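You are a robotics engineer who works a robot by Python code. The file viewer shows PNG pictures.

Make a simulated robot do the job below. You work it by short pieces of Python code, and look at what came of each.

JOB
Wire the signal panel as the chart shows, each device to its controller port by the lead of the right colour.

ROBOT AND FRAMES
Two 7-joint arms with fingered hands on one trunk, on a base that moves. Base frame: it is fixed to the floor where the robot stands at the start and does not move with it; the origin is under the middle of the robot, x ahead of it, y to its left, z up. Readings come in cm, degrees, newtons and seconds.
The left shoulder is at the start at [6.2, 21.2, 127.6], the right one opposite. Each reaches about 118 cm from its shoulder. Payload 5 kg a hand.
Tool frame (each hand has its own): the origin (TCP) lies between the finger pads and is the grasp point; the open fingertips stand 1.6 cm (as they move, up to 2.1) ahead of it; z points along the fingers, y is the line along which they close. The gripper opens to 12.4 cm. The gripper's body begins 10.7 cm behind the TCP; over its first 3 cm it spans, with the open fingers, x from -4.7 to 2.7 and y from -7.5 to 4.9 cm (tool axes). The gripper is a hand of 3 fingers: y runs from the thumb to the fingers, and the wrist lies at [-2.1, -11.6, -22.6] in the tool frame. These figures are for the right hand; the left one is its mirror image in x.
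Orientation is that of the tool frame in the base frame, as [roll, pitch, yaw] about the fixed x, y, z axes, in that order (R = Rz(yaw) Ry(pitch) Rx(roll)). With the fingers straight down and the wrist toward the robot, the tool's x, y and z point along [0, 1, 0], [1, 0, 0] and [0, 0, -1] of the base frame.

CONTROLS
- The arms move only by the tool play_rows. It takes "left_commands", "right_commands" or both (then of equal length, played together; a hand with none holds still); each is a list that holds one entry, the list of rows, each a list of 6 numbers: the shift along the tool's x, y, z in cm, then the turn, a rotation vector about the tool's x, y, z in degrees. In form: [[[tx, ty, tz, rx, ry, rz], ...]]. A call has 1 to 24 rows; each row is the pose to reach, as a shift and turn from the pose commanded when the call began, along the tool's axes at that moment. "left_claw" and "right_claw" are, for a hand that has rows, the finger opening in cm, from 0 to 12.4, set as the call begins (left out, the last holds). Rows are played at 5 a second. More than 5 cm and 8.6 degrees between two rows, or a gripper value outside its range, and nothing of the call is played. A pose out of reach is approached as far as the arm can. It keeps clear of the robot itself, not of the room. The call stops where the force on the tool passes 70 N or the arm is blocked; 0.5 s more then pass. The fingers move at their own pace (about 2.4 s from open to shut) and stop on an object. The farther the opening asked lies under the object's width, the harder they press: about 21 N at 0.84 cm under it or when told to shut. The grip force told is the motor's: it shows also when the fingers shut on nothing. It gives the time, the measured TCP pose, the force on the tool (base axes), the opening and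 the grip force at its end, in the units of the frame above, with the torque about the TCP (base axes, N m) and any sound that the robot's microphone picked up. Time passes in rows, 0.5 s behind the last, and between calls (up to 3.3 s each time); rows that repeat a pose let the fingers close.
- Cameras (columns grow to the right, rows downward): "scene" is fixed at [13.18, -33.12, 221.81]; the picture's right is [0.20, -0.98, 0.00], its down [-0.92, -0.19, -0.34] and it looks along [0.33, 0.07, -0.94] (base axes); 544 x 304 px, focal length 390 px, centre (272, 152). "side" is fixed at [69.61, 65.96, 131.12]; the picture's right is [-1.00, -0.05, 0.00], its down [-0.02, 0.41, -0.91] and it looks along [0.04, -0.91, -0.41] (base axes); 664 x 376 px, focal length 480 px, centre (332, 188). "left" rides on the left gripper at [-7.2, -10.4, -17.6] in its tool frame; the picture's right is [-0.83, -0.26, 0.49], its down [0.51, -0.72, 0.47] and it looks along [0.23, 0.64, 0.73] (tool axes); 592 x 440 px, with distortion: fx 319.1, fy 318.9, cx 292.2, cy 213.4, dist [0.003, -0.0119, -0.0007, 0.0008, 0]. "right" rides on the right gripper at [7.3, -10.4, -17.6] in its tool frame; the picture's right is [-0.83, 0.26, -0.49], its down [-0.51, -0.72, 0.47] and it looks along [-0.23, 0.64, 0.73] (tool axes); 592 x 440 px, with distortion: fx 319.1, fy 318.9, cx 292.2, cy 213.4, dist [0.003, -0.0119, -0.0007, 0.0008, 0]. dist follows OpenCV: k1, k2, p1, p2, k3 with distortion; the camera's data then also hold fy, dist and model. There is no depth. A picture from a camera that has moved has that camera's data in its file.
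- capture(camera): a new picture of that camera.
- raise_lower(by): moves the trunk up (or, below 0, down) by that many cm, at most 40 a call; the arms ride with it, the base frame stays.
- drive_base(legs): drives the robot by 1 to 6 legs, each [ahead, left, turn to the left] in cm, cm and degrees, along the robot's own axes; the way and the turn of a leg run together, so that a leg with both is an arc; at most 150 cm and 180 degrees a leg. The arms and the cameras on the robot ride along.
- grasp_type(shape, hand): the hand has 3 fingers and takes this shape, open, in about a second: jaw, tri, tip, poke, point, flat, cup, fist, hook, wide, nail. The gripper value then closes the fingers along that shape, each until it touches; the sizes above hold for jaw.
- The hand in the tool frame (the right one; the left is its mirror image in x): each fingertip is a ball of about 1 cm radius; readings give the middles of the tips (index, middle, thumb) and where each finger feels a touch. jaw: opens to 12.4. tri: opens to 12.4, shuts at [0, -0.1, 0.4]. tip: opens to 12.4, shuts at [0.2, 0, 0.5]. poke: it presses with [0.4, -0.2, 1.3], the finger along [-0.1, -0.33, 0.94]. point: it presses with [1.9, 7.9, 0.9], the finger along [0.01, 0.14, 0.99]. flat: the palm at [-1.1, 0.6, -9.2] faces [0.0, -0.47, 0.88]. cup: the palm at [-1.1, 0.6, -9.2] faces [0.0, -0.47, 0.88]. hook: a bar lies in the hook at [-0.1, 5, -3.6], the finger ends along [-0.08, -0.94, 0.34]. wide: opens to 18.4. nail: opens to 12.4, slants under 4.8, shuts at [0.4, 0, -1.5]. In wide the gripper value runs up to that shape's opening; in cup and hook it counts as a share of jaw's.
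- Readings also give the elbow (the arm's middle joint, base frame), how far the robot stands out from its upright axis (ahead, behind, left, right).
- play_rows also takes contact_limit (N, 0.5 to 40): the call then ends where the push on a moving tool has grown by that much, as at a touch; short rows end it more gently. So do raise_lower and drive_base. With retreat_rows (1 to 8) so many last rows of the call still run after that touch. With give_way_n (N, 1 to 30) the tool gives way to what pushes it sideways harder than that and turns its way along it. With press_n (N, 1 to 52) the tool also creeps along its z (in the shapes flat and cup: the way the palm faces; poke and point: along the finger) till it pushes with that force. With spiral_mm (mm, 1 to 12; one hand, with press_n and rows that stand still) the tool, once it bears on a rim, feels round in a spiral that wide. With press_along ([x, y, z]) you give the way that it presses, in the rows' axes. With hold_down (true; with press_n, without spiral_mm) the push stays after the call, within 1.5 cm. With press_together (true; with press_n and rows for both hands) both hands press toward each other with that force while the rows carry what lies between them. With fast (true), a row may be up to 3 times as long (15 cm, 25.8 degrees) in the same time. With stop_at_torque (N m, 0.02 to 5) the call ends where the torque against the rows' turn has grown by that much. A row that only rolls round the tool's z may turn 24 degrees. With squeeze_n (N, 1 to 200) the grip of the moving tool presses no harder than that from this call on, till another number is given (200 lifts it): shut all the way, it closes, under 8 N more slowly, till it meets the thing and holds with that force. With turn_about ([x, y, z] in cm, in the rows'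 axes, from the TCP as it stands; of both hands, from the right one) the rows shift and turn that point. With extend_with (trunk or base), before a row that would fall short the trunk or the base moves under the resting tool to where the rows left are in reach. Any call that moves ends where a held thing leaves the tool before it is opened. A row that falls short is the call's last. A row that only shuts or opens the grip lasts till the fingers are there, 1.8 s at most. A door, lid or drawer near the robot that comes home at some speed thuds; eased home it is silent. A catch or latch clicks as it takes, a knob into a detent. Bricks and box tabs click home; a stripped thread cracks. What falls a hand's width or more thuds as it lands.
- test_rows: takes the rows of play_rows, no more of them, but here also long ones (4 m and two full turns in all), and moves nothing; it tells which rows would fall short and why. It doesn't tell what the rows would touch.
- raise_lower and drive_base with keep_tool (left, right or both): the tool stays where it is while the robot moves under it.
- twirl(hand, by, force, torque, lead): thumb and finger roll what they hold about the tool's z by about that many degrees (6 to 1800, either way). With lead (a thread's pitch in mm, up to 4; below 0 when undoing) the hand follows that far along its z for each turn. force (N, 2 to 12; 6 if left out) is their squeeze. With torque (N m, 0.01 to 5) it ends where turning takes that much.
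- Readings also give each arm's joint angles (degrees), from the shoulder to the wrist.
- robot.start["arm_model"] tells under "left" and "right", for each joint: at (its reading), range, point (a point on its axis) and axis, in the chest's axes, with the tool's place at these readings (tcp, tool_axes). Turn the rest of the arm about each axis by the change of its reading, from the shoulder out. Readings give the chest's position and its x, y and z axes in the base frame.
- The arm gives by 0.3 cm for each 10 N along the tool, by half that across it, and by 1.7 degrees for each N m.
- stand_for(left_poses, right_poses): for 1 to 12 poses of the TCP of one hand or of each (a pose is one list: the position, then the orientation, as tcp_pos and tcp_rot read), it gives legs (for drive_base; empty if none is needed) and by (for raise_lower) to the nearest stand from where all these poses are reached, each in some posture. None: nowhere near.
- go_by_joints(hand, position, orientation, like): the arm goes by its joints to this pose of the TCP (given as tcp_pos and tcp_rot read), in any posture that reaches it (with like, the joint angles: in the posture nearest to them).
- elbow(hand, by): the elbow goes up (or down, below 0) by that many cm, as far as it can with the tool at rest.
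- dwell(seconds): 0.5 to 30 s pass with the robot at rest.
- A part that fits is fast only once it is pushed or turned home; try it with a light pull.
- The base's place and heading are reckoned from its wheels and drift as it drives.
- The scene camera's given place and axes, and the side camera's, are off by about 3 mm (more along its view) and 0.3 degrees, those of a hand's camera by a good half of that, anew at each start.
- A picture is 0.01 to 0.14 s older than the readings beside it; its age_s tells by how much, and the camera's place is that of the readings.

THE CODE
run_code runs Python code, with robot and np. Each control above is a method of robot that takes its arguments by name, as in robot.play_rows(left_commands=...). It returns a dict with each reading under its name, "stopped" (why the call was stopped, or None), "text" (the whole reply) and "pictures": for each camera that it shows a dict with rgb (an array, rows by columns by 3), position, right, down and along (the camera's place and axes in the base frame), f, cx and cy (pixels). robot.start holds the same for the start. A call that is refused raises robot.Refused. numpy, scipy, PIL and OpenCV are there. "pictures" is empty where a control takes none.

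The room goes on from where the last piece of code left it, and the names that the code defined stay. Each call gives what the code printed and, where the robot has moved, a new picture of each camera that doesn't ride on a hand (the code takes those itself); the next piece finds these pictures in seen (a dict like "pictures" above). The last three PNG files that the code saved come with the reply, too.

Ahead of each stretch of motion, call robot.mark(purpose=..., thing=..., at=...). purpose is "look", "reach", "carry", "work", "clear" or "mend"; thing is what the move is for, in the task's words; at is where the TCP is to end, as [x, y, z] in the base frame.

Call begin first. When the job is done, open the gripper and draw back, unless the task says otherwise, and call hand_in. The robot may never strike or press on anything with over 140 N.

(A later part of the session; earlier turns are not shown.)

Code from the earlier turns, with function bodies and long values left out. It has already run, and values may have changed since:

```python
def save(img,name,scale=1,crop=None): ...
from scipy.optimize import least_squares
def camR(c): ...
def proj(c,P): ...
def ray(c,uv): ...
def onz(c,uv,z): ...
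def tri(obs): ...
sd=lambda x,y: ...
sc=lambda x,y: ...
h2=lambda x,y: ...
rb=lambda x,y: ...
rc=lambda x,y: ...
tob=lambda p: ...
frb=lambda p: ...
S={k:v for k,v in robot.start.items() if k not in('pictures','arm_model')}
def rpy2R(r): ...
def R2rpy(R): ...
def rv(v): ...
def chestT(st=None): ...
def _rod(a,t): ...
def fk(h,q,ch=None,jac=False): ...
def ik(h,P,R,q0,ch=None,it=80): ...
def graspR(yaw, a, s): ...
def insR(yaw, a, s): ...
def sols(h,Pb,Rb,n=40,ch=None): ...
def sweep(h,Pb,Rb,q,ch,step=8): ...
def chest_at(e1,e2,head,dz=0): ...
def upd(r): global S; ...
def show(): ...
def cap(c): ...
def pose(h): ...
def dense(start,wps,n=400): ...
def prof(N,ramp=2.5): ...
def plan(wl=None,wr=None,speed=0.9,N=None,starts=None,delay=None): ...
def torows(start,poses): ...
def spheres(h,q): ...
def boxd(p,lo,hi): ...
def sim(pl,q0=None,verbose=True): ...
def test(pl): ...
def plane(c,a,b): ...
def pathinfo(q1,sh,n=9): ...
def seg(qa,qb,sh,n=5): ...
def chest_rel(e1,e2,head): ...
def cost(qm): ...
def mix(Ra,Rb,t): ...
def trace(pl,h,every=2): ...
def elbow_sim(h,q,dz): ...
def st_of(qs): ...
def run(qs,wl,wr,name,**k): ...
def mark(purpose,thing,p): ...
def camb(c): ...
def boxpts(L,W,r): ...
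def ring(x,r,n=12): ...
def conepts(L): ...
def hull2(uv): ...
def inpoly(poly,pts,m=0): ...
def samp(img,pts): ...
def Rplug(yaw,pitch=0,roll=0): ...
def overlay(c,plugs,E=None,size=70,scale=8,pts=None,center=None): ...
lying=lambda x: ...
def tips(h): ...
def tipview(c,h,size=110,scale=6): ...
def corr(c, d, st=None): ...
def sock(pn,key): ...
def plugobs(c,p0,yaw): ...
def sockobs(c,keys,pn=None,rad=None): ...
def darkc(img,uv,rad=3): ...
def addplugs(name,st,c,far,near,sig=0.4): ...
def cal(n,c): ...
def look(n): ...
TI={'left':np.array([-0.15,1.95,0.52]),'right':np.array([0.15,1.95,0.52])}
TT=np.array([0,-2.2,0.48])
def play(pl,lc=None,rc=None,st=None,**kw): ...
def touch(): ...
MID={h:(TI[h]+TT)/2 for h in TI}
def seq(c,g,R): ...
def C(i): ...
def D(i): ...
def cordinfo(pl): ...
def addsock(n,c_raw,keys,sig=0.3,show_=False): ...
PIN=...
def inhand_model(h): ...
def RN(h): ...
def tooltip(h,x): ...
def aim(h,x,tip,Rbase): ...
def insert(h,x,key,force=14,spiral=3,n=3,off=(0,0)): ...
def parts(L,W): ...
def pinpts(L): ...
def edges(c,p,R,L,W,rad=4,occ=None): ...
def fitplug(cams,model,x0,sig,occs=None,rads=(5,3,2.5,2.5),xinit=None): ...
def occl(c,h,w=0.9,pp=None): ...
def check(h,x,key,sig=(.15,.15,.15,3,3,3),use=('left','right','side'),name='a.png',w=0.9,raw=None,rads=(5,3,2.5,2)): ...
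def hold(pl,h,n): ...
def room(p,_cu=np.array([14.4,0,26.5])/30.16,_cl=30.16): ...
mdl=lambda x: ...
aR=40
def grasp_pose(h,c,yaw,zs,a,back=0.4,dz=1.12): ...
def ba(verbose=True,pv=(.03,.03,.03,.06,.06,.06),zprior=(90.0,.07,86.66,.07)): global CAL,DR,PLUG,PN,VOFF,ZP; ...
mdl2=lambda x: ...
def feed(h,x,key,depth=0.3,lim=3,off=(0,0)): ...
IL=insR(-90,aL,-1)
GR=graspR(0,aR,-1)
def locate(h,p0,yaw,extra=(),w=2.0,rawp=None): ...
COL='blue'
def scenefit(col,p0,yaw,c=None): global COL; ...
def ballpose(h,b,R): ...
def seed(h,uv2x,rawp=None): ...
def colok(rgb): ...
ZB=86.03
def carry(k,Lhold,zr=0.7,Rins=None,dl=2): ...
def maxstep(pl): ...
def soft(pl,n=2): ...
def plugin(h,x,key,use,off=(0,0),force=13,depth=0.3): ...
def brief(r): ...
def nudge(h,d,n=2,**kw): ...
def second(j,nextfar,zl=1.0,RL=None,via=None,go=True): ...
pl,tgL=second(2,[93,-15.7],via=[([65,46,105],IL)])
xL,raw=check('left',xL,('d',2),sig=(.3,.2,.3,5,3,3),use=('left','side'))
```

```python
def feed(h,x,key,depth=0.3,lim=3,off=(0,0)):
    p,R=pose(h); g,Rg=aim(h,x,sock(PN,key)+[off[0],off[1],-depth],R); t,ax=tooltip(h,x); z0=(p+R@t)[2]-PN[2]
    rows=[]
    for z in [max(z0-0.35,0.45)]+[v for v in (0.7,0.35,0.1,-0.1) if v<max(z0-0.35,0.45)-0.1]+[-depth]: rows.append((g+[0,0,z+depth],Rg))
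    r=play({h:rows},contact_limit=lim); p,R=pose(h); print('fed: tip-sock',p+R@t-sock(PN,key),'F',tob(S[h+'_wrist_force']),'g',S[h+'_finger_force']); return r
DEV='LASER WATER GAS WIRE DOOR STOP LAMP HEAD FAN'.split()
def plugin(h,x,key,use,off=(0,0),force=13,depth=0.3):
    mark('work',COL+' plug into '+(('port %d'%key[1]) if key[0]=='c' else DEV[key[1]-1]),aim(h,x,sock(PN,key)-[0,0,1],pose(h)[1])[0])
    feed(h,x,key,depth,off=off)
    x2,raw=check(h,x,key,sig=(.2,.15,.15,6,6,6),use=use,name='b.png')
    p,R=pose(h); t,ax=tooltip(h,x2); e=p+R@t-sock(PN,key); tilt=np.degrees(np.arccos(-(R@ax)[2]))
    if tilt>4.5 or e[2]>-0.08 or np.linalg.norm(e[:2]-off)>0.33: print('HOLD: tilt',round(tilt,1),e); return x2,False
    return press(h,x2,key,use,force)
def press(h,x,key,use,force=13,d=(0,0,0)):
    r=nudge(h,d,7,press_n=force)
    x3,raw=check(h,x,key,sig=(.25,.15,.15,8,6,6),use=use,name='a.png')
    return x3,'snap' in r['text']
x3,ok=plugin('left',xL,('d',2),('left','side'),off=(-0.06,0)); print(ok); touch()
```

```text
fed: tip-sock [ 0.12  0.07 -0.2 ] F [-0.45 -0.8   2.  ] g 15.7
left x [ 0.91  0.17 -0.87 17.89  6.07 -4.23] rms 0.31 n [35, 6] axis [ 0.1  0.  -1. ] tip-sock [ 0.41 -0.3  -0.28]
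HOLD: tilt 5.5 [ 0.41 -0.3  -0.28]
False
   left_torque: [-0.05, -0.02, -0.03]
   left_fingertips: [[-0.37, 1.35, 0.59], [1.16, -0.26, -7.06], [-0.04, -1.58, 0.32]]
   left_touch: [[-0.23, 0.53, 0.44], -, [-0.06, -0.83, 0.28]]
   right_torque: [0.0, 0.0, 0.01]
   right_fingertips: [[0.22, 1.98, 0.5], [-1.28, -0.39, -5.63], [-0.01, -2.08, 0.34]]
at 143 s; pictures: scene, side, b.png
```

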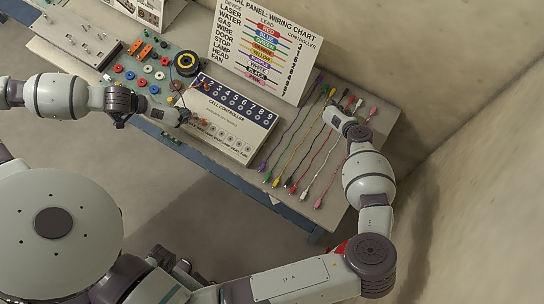

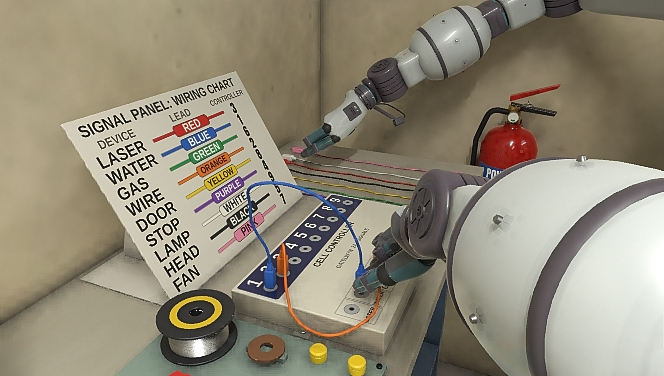

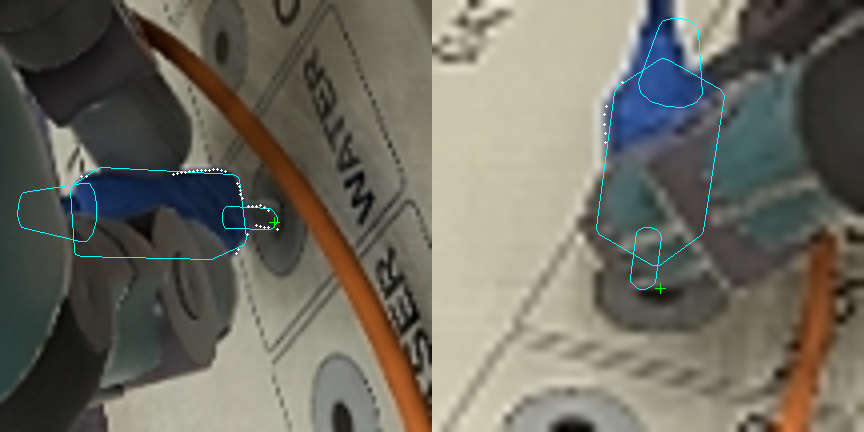

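```python
def conepts(L): return np.r_[ring(-L/2,0.47),ring(-L/2-1.0,0.28)]
def edges(c,p,R,L,W,rad=4,occ=None):
    Hs=[hull2(proj(c,p+P@R.T)) for P in parts(L,W)]; out=[];on=[];oi=[]; h,w=c['rgb'].shape[:2]
    ax2=proj(c,p+R[:,0])[0]-proj(c,p)[0]; ax2/=np.linalg.norm(ax2)+1e-9
    for pi in((0,1,2) if c.get('pin',True) else (0,2)):
        H=Hs[pi]; pts=[];ns=[]; cen=H.mean(0)
        for a,b in zip(H,np.roll(H,-1,0)):
            l=np.linalg.norm(b-a)
            if l<(3 if pi==0 else 1.6 if pi==1 else 2.5): continue
            n=np.array([b[1]-a[1],a[0]-b[0]])/l; n*=np.sign(n@(a-cen))
            if pi==2 and abs(n@ax2)>0.5: continue
            for t in np.arange(0.7,l-0.5,1.0): pts.append(a+(b-a)*t/l); ns.append(n)
        if not pts: continue
        pts=np.array(pts);ns=np.array(ns); k=(pts[:,0]>3)&(pts[:,1]>3)&(pts[:,0]<w-3)&(pts[:,1]<h-3)
        for j in range(3):
            if j!=pi: k&=~inpoly(Hs[j],pts,1.2 if pi!=2 else 0.6)
        for o in(occ or []): k&=~inpoly(o,pts,1.0 if pi!=2 else 0)
        pts,ns=pts[k],ns[k]; rr=rad if pi==0 else min(rad,2.25 if pi==1 else 3); ts=np.arange(-rr,rr+.01,.25)
        if not len(pts) or (pi==1 and rad>3): continue
        pr=samp(c['rgb'],pts[:,None,:]+ts[None,:,None]*ns[:,None,:]); lum=pr.mean(2,keepdims=True); pr=(pr-lum)+lum*(0.35 if pi!=1 and COL not in('white','black') else 0.8)
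        g=np.linalg.norm(pr[:,4:]-pr[:,:-4],axis=2); tm=ts[2:-2]
        for P_,n,gg in zip(pts,ns,g):
            i=gg.argmax()
            if gg[i]<(5 if pi!=1 else 14) or i==0 or i==len(gg)-1: continue
            ww=np.clip(gg-0.6*gg[i],0,None)*(abs(tm-tm[i])<1.5); e=P_+n*(ww@tm)/ww.sum()
            if pi!=1:
                io=samp(c['rgb'],np.array([e-n*(1.8 if pi==0 else 1.4),e+n*2.2]))
                if not colok(io[0]) or (COL not in('white','black') and colok(io[1])): continue
            out.append(e); on.append(n); oi.append(pi)
    return np.array(out).reshape(-1,2),np.array(on).reshape(-1,2),np.array(oi,int)
def fitplug(cams,model,x0,sig,occs=None,rads=(5,3,2.5,2.5),xinit=None):
    x0=np.array(x0,float); x=x0.copy() if xinit is None else np.array(xinit,float); sig=np.array(sig,float)
    for rad in rads:
        p,R,L,W=model(x); E=[edges(c,p,R,L,W,rad,(occs or {}).get(i)) for i,c in enumerate(cams)]
        def res(x):
            p,R,L,W=model(x); PP=parts(L,W); o=[]
            for c,(e,n,pi) in zip(cams,E):
                if len(e):
                    sup=np.array([(proj(c,p+P@R.T)@n.T).max(0) for P in PP])
                    o.append((sup[pi,np.arange(len(pi))]-(e*n).sum(1))/np.array([1,1.5,1.0])[pi])
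            return np.concatenate(o+[(x-x0)/sig])
        s=least_squares(res,x,loss='soft_l1',f_scale=0.7,x_scale=np.minimum(sig,1)); x=s.x
    return x,(np.sqrt(np.median(s.fun[:-len(x)]**2)) if len(s.fun)>len(x) else 9),E
x2,raw=check('left',xL,('d',2),sig=(.2,.12,.15,4,6,3),use=('left','side'),rads=(3,2.5,2))
```

```text
left x [ 0.8   0.   -0.78  8.26 -2.94 -5.51] rms 0.18 n [39, 17] axis [-0.06  0.05 -1.  ] tip-sock [-0.07 -0.03 -0.18]
at 143 s; pictures: a.png
```

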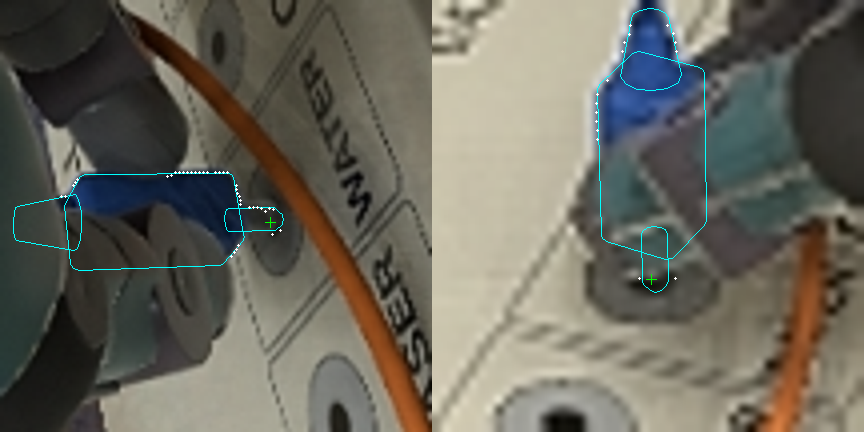

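```python
x3,ok=press('left',x2,('d',2),('left','side'),force=12,d=(-0.1,0.03,0)); print(ok); touch()
```

```text
['time_s: 144.1', 'stopped in row 5 (left hand): the held thing left the tool; the commanded pose is now the measured one']
tcp [59.98 33.15 92.41] F [-0.91  0.73  0.2 ] g 5.5 tilt [-3.03  1.23 -0.14]
left x [ 0.8   0.01 -0.77  8.22 -3.16 -5.08] rms 0.04 n [1, 0] axis [-0.07  0.04 -1.  ] tip-sock [-0.16  0.15 -0.79]
False
   left_torque: [0.02, 0.0, 0.02]
   left_fingertips: [[-0.42, 0.72, 0.59], [1.28, -0.38, -5.73], [0.03, -0.91, 0.41]]
   right_torque: [0.0, 0.03, -0.01]
   right_fingertips: [[0.22, 1.98, 0.5], [-1.28, -0.39, -5.63], [-0.01, -2.08, 0.34]]
at 144 s; pictures: scene, side, a.png
```

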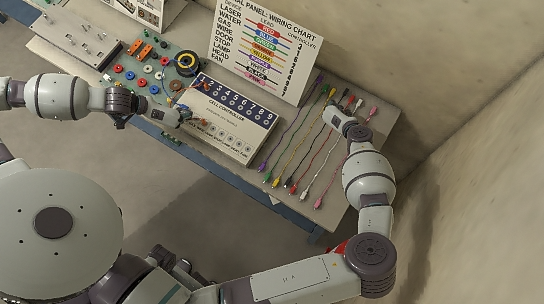

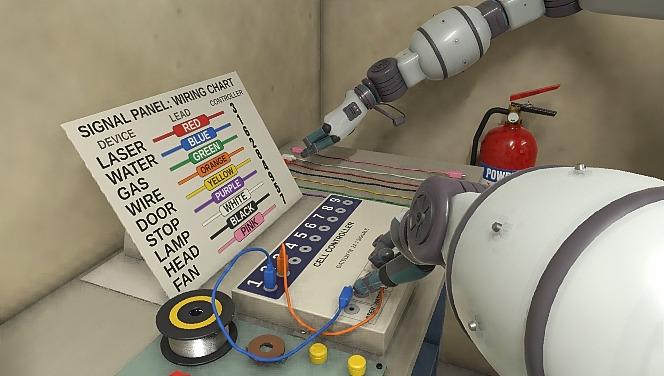

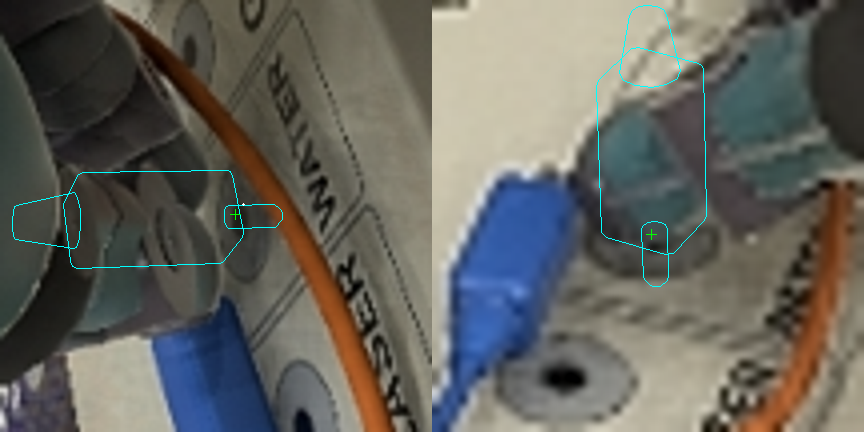

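```python
raw={n:cap(n) for n in('left','side','scene')}
cams_=[cal(n,raw[n]) for n in('side','left','scene')]
for c in cams_: c['pin']=False
p0=onz(cams_[0],np.array([345.5,296.5]),90.63); print(p0)
x,rms,E=fitplug(cams_,mdl,list(p0)+[-90,0,0],[1,1,.05,20,2,2],{1:occl(cams_[1],'left',0.1,p0)}); print(x,rms,[len(e[0]) for e in E]); XP=x
save(np.hstack([overlay(c,[mdl(x)[:2]],e,s,k) for c,e,s,k in zip(cams_,E,(48,108,36),(9,4,12))]),'a.png')
save(raw['side']['rgb'],'b.png',4,(150,200,430,376)); save(raw['left']['rgb'],'c.png',2)
aL=35; PIN['left']=np.array([-np.sin(np.radians(aL)),0,np.cos(np.radians(aL))]); RHO={'left':3.5,'right':0}
def grasp_pose(h,c,yaw,zs,a,back=0.4,dz=1.12):
    u=np.array([np.cos(np.radians(yaw)),np.sin(np.radians(yaw)),0]); R=graspR(yaw,a,-1)
    Rr=rv(u*RHO[h]); 
    if (Rr@R)[2,1]>0: Rr=Rr.T
    R=Rr@R; b=np.array([c[0],c[1],zs+dz])-u*back; return b-R@MID[h],R
GL=grasp_pose('left',[0,0],180,0,aL)[1]; IL=insR(-90,aL,-1); ILB=insR(-20,aL,-1)
g,Rg=grasp_pose('left',XP,XP[3],PN[2],aL,back=0.5,dz=1.02); p,R=pose('left')
pl=plan([(p+[-0.5,0,3],R),(g+[-1,0,6],mix(R,Rg,.6)),(g+[0,0,3.5],Rg)],None); qs=sim(pl); trace(pl,'left',3); test(pl)
st={'left':(g,Rg)}
pl2=plan([(g+[0,0,3],Rg),(g+[-1,-2,5],mix(Rg,ILB,.5)),(D(2)+[0,0,4],ILB)],None,starts=st); sim(pl2,qs)
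```

```text
[62.18 35.48 90.63]
[ 62.14  35.55  90.59 -87.49  -0.99  -1.79] 0.2348430915412803 [39, 97, 12]
rows 19 {}
  left [ 82.  86. -85. 120. 103.  -9.  38.] elbow [ 18.  80. 124.]
    0 [60. 33. 94.] [ 83.  83. -82. 133.  59. -22. -38.] [ 20.  79. 123.] 
    3 [60. 34. 97.] [ 86.  85. -80. 132.  73. -22. -32.] [ 19.  80. 125.] 
    6 [60. 35. 97.] [ 86.  86. -80. 128.  86. -20. -22.] [ 18.  80. 125.] 
    9 [61. 36. 97.] [ 85.  87. -80. 125.  96. -18. -10.] [ 18.  80. 125.] 
    12 [61. 37. 97.] [ 84.  87. -81. 123. 102. -15.   6.] [ 17.  80. 125.] 
    15 [62. 37. 96.] [ 82.  86. -83. 121. 104. -11.  25.] [ 18.  80. 125.] 
    18 [62. 37. 95.] [ 82.  86. -85. 120. 103.  -9.  38.] [ 18.  80. 124.] 
every row is in reach
rows 15 {}
  left [ 98.  58. -94. 137.  23. -95.  53.] elbow [ 38.  70. 119.]
at 149 s; pictures: scene, side, a.png, b.png, c.png
```

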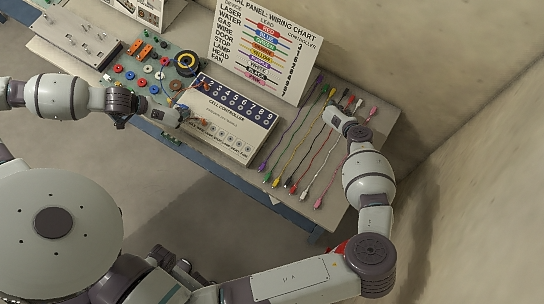

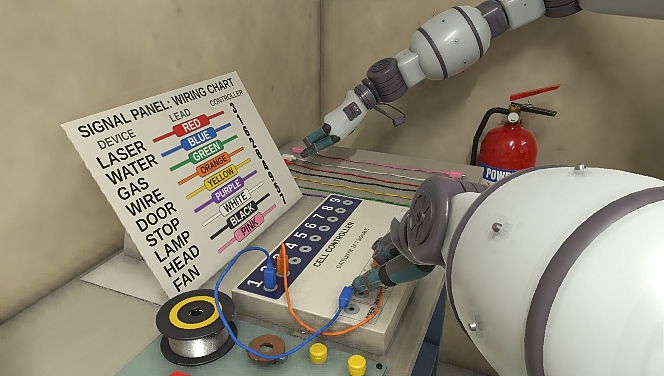

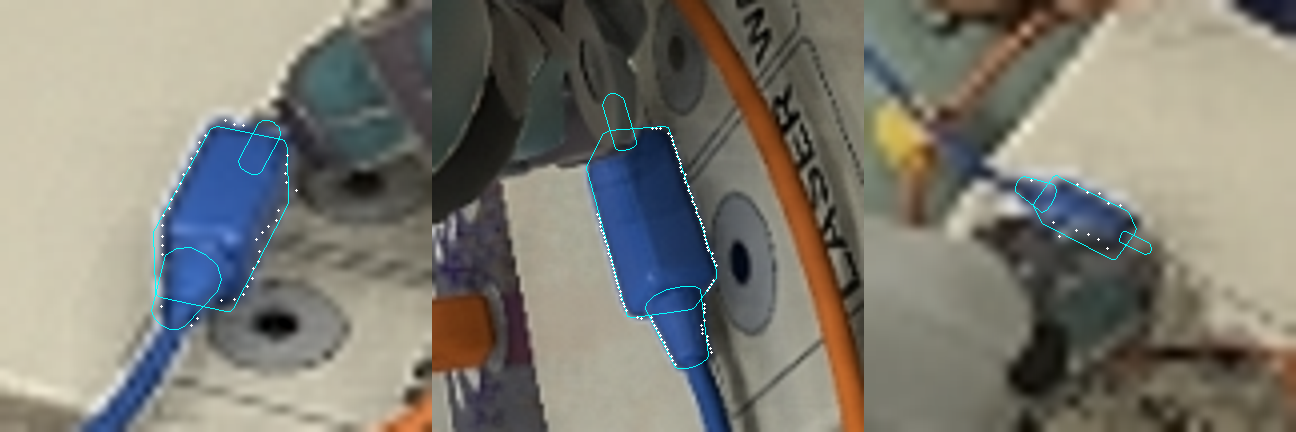

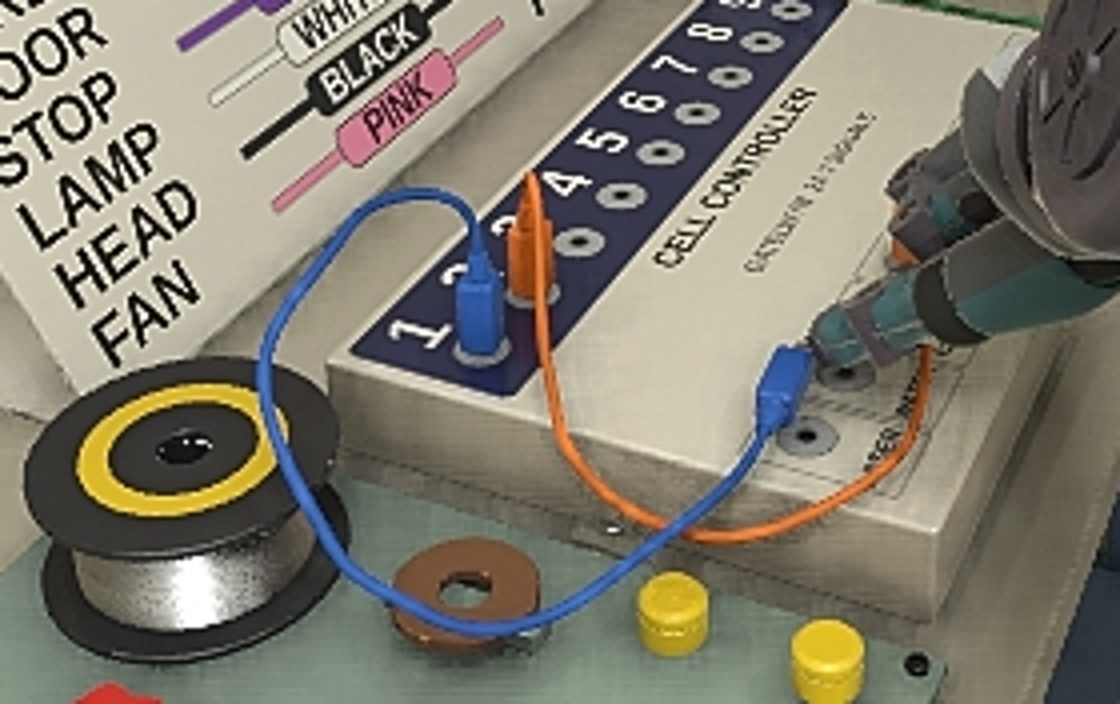

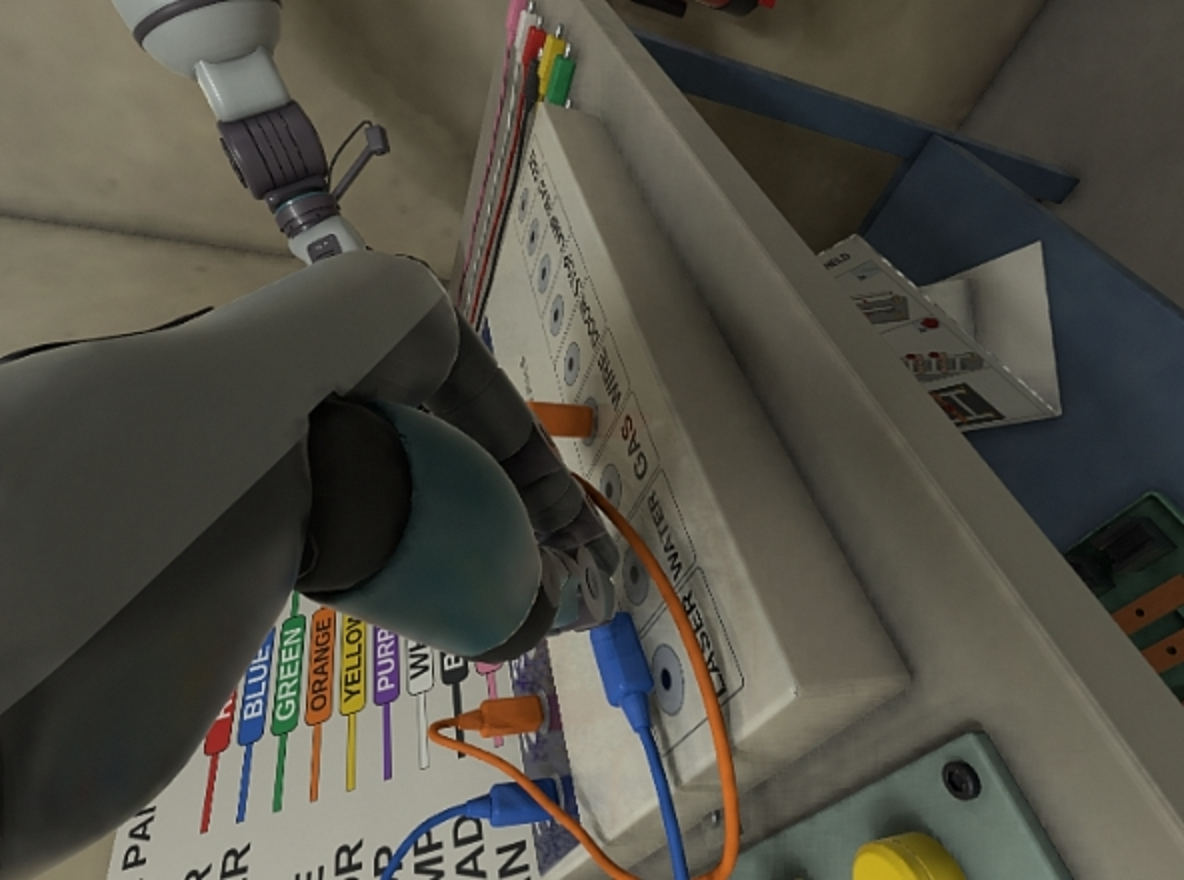

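```python
import inspect
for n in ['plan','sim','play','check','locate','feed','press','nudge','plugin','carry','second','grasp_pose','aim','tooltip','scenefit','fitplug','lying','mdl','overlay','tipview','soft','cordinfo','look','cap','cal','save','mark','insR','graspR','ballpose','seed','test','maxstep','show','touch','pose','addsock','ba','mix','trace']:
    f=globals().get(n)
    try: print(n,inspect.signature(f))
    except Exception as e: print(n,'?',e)
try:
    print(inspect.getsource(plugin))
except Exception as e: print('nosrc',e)
show()
print(XP,g,aL,COL)
print(type(pl), [k for k in pl] if isinstance(pl,dict) else len(pl))
look('left');look('side');look('scene')
```

```text
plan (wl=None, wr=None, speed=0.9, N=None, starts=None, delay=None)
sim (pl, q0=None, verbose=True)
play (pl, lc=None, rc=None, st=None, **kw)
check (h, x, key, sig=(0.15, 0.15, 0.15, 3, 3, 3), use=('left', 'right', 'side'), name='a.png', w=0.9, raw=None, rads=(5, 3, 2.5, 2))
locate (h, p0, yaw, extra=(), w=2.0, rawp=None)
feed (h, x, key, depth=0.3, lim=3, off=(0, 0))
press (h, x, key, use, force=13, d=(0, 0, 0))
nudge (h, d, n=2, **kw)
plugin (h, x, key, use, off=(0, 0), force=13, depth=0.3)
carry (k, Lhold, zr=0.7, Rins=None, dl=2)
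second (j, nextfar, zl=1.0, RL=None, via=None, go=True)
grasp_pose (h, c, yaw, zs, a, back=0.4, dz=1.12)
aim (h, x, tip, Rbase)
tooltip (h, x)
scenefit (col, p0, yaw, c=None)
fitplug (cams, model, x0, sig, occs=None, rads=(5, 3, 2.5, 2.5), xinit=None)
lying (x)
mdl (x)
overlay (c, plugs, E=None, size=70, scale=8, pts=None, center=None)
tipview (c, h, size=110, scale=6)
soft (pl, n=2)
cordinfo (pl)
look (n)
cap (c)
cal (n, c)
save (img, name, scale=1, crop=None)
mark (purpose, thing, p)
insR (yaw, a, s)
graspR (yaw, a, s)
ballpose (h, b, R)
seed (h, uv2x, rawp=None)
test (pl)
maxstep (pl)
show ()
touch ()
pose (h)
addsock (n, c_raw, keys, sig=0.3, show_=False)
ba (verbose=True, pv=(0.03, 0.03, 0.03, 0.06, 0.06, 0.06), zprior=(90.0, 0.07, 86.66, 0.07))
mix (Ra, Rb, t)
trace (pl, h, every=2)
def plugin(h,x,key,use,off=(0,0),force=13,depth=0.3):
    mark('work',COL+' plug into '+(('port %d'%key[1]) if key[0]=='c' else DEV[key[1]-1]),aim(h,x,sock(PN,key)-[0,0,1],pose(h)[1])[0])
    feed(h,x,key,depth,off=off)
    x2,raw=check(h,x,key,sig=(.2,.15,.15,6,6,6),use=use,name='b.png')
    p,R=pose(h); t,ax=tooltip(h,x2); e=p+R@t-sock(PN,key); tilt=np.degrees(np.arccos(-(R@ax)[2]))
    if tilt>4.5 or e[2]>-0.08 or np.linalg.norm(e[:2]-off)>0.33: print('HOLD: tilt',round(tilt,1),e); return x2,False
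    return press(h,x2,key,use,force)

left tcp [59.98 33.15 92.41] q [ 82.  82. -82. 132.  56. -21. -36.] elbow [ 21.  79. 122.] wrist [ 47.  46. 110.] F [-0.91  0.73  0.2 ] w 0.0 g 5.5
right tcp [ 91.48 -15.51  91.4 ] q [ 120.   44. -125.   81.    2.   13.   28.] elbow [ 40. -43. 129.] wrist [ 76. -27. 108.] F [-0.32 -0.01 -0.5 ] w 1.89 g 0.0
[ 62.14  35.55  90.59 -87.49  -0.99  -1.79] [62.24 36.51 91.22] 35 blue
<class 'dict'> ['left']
at 151 s; pictures: none, as the robot has not moved
```

```python
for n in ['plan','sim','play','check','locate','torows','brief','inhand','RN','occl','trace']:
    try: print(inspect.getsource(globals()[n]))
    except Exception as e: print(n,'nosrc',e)
raw={n:cap(n) for n in('left','right','side','scene')}
save(raw['left']['rgb'],'a.png',1.6); save(raw['side']['rgb'],'b.png',1.6); save(raw['scene']['rgb'],'c.png',2)
```

```text
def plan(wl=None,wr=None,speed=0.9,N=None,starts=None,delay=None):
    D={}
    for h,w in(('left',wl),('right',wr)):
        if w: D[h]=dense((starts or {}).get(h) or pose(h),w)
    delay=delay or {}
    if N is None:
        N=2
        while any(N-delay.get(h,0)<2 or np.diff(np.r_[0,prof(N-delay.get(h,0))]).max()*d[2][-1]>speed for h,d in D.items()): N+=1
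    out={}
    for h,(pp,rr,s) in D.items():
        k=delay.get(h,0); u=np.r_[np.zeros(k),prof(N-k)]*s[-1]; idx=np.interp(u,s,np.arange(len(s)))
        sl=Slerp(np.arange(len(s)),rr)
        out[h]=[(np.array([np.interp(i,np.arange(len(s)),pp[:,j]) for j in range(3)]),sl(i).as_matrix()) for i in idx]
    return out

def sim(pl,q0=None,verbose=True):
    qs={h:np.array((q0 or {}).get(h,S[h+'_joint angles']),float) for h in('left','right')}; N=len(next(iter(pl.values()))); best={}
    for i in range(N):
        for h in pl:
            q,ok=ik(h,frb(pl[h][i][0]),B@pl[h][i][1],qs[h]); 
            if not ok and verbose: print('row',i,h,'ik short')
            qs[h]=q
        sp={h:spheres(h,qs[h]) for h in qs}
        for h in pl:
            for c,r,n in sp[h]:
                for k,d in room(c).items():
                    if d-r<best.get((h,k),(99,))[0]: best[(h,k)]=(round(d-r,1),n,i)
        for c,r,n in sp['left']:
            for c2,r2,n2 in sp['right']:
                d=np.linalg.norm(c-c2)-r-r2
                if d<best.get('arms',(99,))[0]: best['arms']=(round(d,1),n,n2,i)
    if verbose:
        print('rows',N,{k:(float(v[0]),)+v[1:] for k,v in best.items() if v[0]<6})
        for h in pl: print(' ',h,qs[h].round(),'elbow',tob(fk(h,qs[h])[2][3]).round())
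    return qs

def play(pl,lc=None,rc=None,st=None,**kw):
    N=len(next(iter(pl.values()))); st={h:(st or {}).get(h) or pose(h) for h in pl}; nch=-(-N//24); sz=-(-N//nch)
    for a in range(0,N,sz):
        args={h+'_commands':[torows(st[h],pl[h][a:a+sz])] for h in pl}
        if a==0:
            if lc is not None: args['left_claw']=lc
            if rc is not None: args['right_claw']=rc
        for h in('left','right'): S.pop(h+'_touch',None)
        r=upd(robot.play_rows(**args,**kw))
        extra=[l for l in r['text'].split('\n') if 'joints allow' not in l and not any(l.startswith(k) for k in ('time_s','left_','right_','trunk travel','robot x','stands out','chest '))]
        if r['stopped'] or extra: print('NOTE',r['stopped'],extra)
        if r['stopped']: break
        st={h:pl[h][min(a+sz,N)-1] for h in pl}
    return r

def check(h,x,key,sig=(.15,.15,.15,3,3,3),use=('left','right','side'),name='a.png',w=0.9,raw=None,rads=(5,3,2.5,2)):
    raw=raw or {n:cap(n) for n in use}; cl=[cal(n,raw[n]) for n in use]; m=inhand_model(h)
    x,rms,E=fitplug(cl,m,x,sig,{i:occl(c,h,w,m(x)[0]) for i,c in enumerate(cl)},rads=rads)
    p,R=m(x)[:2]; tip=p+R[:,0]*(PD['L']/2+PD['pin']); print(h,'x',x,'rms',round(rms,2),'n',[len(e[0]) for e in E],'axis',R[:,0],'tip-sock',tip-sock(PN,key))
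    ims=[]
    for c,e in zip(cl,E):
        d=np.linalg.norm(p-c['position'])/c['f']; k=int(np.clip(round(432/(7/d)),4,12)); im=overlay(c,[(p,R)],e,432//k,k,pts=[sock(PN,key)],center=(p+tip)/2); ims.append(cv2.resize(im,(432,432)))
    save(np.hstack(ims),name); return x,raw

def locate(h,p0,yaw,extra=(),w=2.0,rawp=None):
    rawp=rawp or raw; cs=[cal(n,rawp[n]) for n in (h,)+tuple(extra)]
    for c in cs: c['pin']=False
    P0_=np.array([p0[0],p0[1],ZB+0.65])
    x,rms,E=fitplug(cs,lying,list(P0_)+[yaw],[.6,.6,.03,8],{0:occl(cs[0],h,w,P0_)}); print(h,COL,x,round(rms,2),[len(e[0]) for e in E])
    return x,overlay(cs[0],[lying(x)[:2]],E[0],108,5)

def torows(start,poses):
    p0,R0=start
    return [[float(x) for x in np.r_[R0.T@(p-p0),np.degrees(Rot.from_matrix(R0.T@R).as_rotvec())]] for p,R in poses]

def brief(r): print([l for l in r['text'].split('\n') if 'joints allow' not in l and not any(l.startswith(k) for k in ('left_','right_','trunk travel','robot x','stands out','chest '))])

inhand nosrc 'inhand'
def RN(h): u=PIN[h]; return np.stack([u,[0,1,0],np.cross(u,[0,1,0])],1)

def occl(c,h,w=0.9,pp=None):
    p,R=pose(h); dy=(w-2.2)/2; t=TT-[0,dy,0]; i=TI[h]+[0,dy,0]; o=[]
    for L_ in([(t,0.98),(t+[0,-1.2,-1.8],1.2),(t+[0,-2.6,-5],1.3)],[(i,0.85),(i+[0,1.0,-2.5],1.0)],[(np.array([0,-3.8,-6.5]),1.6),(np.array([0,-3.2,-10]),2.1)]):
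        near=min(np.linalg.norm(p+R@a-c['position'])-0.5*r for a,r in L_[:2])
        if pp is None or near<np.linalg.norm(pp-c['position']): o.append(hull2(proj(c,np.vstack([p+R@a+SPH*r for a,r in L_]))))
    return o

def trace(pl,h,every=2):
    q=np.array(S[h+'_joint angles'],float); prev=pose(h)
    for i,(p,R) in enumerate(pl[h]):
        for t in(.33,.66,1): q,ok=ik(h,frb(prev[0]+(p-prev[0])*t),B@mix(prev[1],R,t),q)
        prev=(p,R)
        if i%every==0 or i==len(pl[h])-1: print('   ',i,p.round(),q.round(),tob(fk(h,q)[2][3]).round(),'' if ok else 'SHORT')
at 154 s; pictures: a.png, b.png, c.png
```

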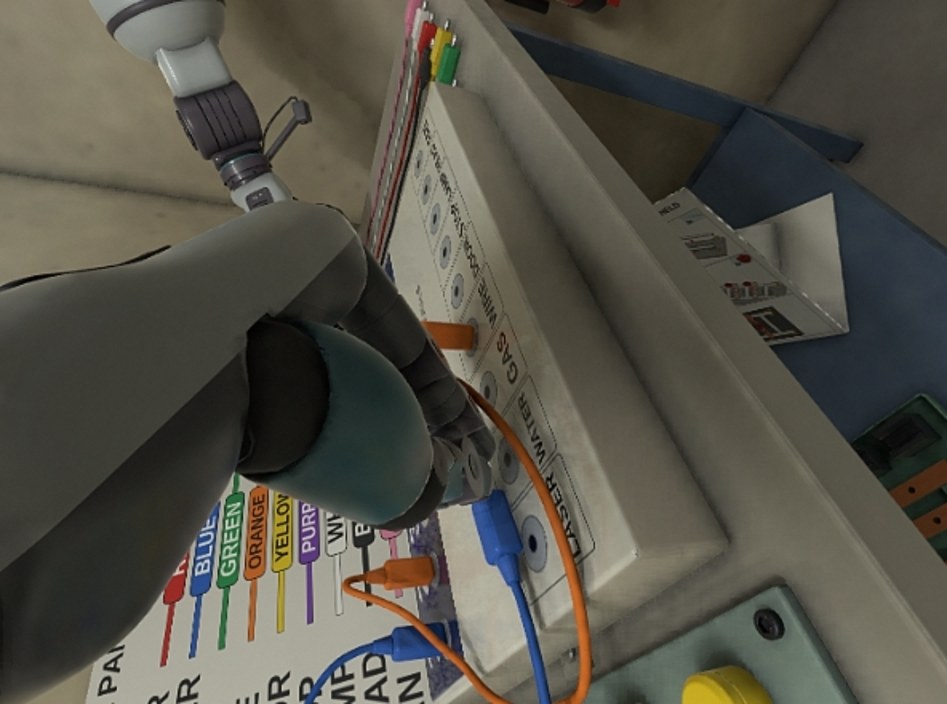

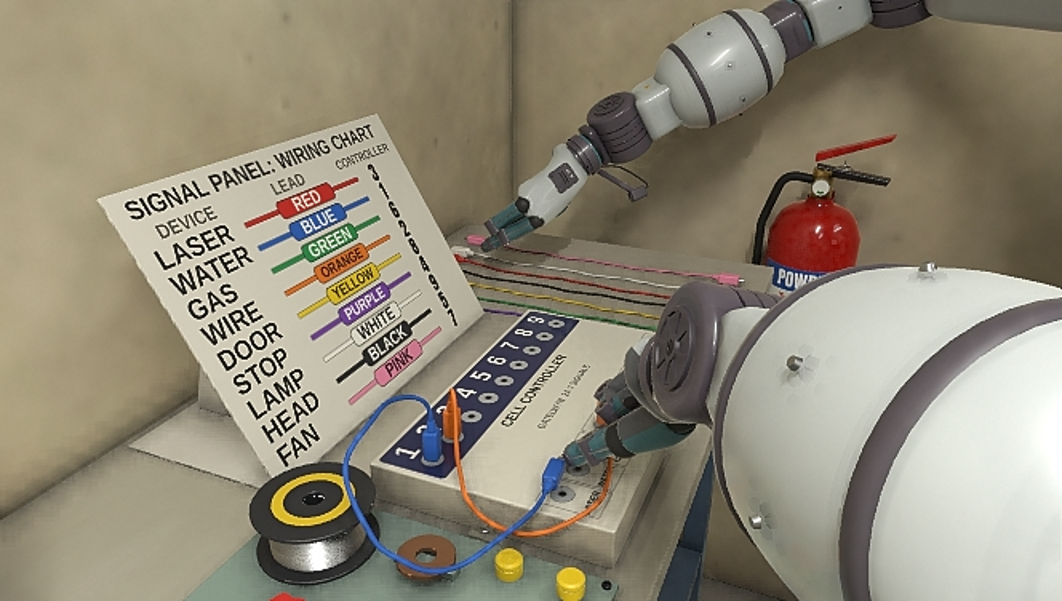

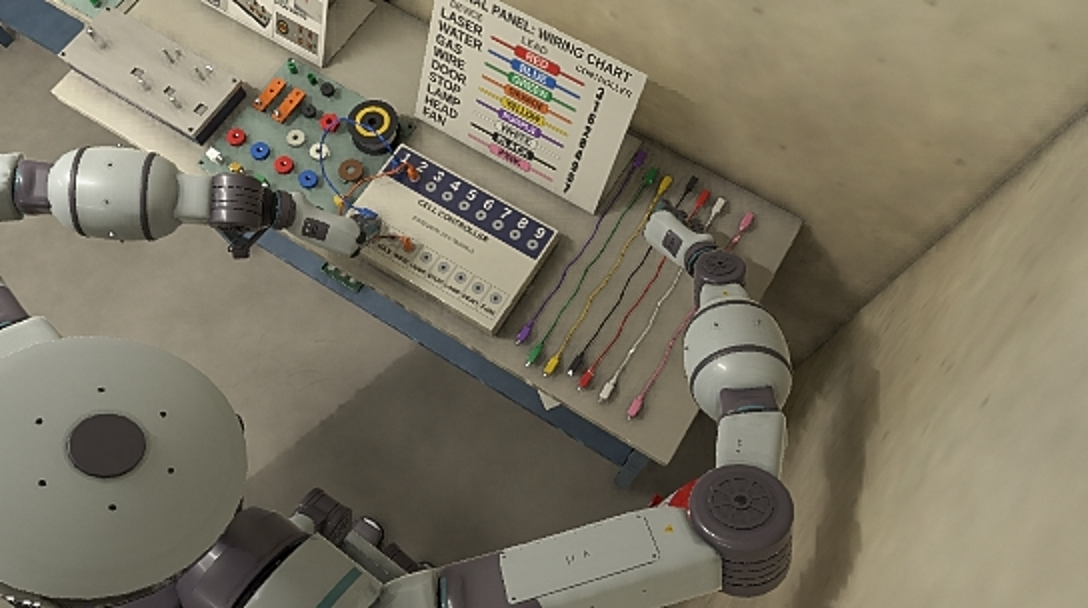

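```python
g,Rg=grasp_pose('left',XP,XP[3],PN[2],aL,back=0.5,dz=1.02)
print(g, np.allclose(pl['left'][-1][0],g+[0,0,3.5],atol=0.05))
trace(pl,'left',3); sim(pl); print(maxstep(pl)); test(pl)
for p,R in pl['left'][::3]:
    print(p, (p+R@TT).round(1),(p+R@TI['left']).round(1))
```

```text
[62.24 36.51 91.22] True
    0 [60. 33. 94.] [ 83.  83. -82. 133.  59. -22. -38.] [ 20.  79. 123.] 
    3 [60. 34. 97.] [ 86.  85. -80. 132.  73. -22. -32.] [ 19.  80. 125.] 
    6 [60. 35. 97.] [ 86.  86. -80. 128.  86. -20. -22.] [ 18.  80. 125.] 
    9 [61. 36. 97.] [ 85.  87. -80. 125.  96. -18. -10.] [ 18.  80. 125.] 
    12 [61. 37. 97.] [ 84.  87. -81. 123. 102. -15.   6.] [ 17.  80. 125.] 
    15 [62. 37. 96.] [ 82.  86. -83. 121. 104. -11.  25.] [ 18.  80. 125.] 
    18 [62. 37. 95.] [ 82.  86. -85. 120. 103.  -9.  38.] [ 18.  80. 124.] 
rows 19 {}
  left [ 82.  86. -85. 120. 103.  -9.  38.] elbow [ 18.  80. 124.]
0.9
every row is in reach
[59.74 33.15 93.82] [60.1 35.3 93.3] [60.  31.2 93.4]
[59.92 34.27 96.7 ] [59.7 36.3 95.8] [60.4 32.3 96.6]
[60.47 35.49 97.07] [59.6 37.2 95.9] [61.4 33.7 97.2]
[61.   36.36 97.21] [59.5 37.5 96. ] [62.4 34.9 97.5]
[61.5  36.51 97.02] [59.5 37.  96. ] [63.2 35.4 97.2]
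[61.96 36.51 95.81] [59.8 36.4 95.3] [63.9 35.8 95.7]
[62.24 36.51 94.72] [60.  36.  94.6] [64.2 36.1 94.4]
at 156 s; pictures: scene, side
```

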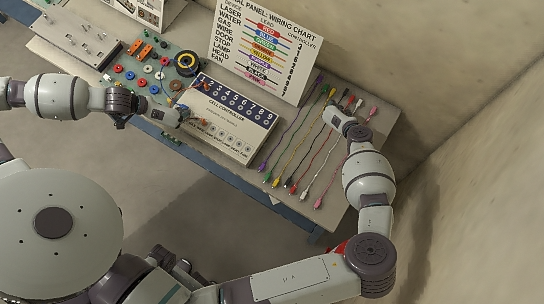

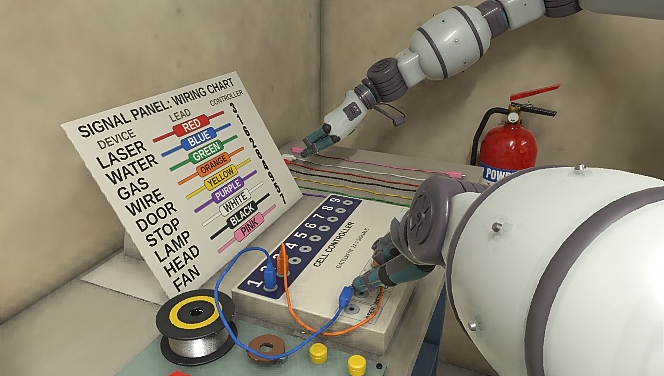

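```python
mark('mend','blue plug lying on the panel',g)
r=play(pl,lc=2.0); show()
raw={n:cap(n) for n in('left','side')}
cs=[cal(n,raw[n]) for n in('left','side')]
for c in cs: c['pin']=False
x,rms,E=fitplug(cs,mdl,XP,[.4,.4,.05,6,2,3],{i:occl(c,'left',2.0,XP[:3]) for i,c in enumerate(cs)}); print(x,rms,[len(e[0]) for e in E])
save(np.hstack([overlay(cs[0],[mdl(x)[:2]],E[0],108,5),overlay(cs[1],[mdl(x)[:2]],E[1],60,9)]),'a.png'); save(raw['left']['rgb'],'b.png',1.5)
```

```text
left tcp [62.24 36.34 94.81] q [ 77.  86. -80. 121. 102.  -9.  40.] elbow [ 18.  80. 124.] wrist [ 51.  55. 107.] F [0.45 0.8  0.1 ] w 2.08 g 0.0
right tcp [ 91.48 -15.51  91.39] q [ 120.   44. -125.   81.    2.   13.   28.] elbow [ 40. -43. 129.] wrist [ 76. -27. 108.] F [-0.41 -0.04 -0.3 ] w 1.89 g 0.0
[ 62.14  35.55  90.59 -87.49  -0.99  -1.79] 9 [0, 0]
at 160 s; pictures: scene, side, a.png, b.png
```

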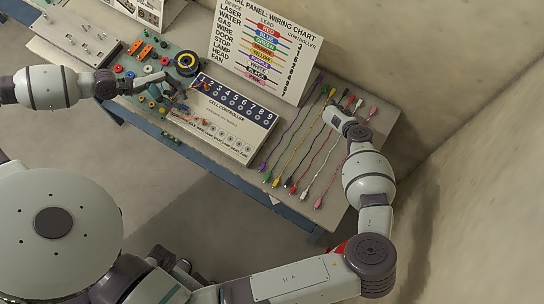

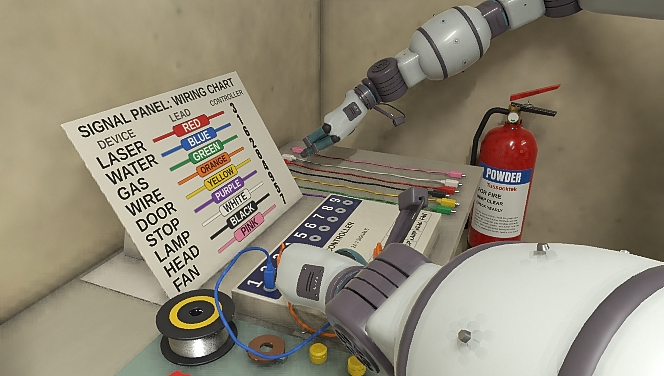

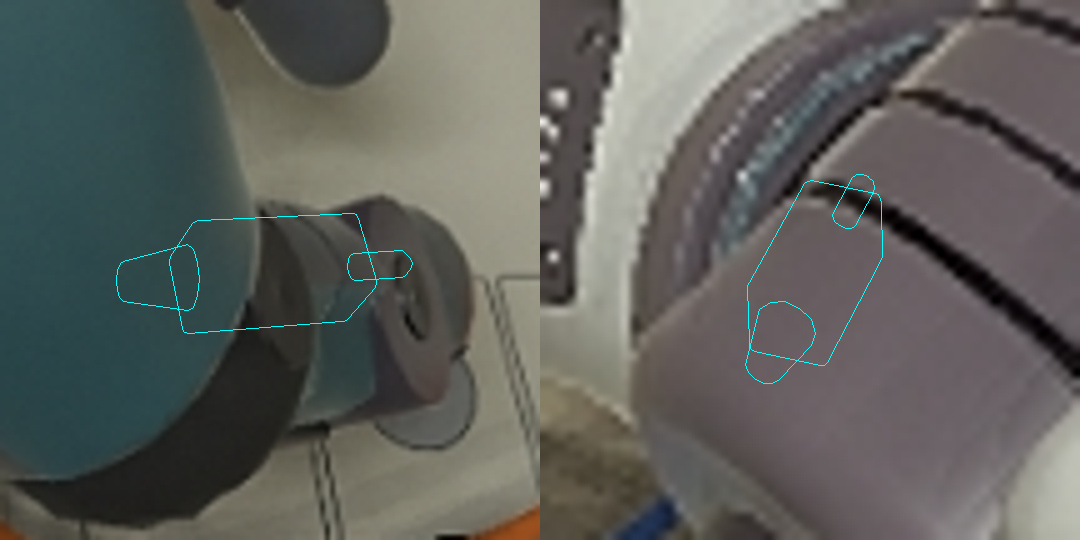

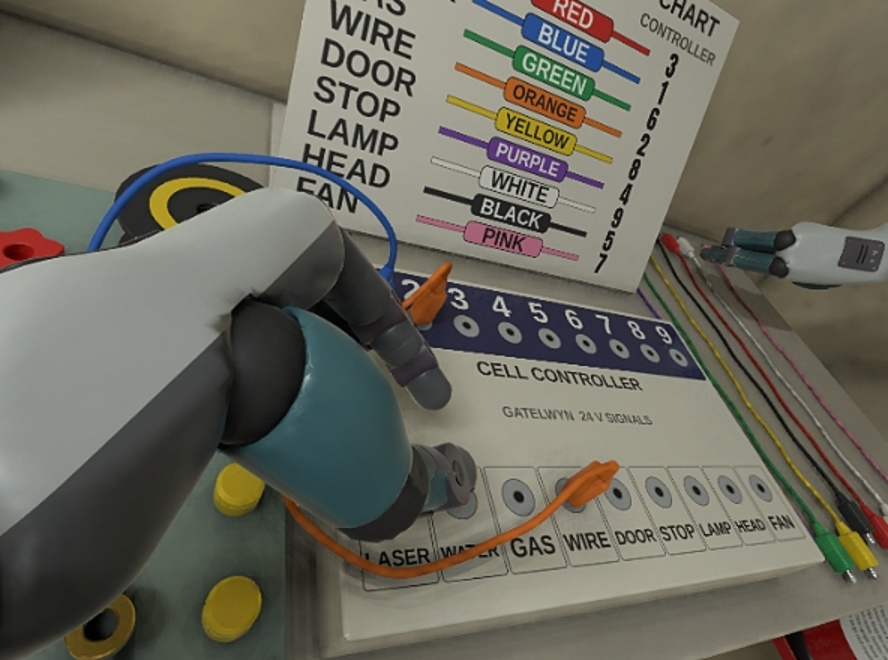

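```python
c=look('scene'); c['pin']=False
x,rms,E=fitplug([c],lying,XP[:4],[.6,.6,.001,5],rads=(2.5,2,2)); print(x,rms,len(E[0][0]))
save(overlay(c,[lying(XP)[:2]],E[0],50,12),'a.png')
print(g, pose('left')[0])
```

```text
[ 62.2   35.55  90.59 -87.57] 0.14503650832294213 11
[62.24 36.51 91.22] [62.24 36.34 94.81]
at 160 s; pictures: a.png
```

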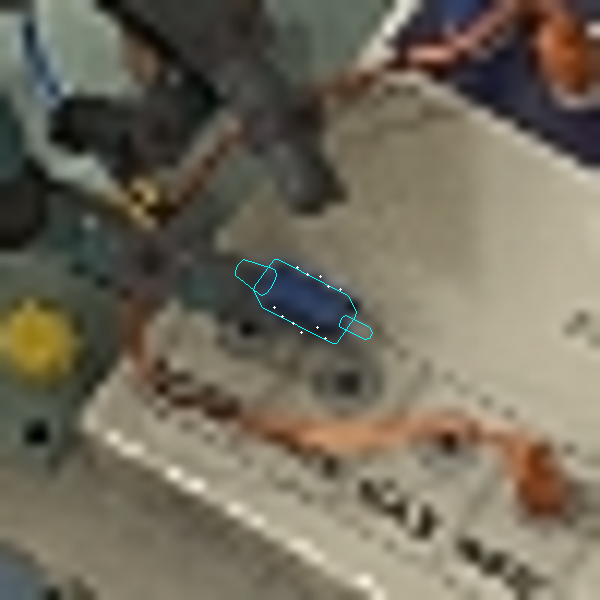

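```python
mark('mend','blue plug lying on the panel',g)
rows=[(g+[0,0,z],Rg) for z in(2.6,1.4,0.7)]
r=play({'left':rows+[(g+[0,0,z],Rg) for z in(0.35,0.1,-0.1)]},contact_limit=4); show(); touch()
raw={n:cap(n) for n in('left','scene')}
c=cal('left',raw['left']); c['pin']=False
x,rms,E=fitplug([c],mdl,XP,[.4,.4,.03,6,2,3],{0:occl(c,'left',2.0,XP[:3])}); print(x,rms,[len(e[0]) for e in E])
save(np.hstack([overlay(c,[mdl(x)[:2]],E[0],108,5),tipview(c,'left',108,5)]),'a.png'); print(tips('left'))
```

```text
NOTE stopped in row 6 (left hand): the force on the tool changed by as much as was asked; the commanded pose now lies on the row's line, as far along as the tool got ["stopped in row 6 (left hand): the force on the tool changed by as much as was asked; the commanded pose now lies on the row's line, as far along as the tool got"]
left tcp [62.25 36.5  91.43] q [ 74.  84. -81. 119. 103.  -6.  36.] elbow [ 19.  80. 122.] wrist [ 50.  56. 103.] F [-0.05 -0.44 -0.3 ] w 2.09 g 0.1
right tcp [ 91.47 -15.51  91.39] q [ 120.   44. -125.   81.    2.   13.   28.] elbow [ 40. -43. 129.] wrist [ 76. -27. 108.] F [-0.85  0.86 -0.7 ] w 1.89 g 0.0
   left_torque: [-0.05, -0.05, -0.01]
   left_fingertips: [[-0.18, 1.99, 0.45], [1.28, -0.38, -5.73], [-0.03, -2.07, 0.32]]
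   left_touch: [[0.46, 2.06, 1.55], -, -]
   right_torque: [0.02, 0.03, -0.02]
   right_fingertips: [[0.22, 1.98, 0.5], [-1.28, -0.39, -5.63], [-0.01, -2.08, 0.34]]
[ 62.11  35.41  90.59 -85.47  -1.01  -1.87] 0.08939628805853772 [59]
[[64.25 36.12 91.21]
 [61.72 41.9  93.69]
 [60.19 36.11 91.38]]
at 162 s; pictures: scene, side, a.png
```

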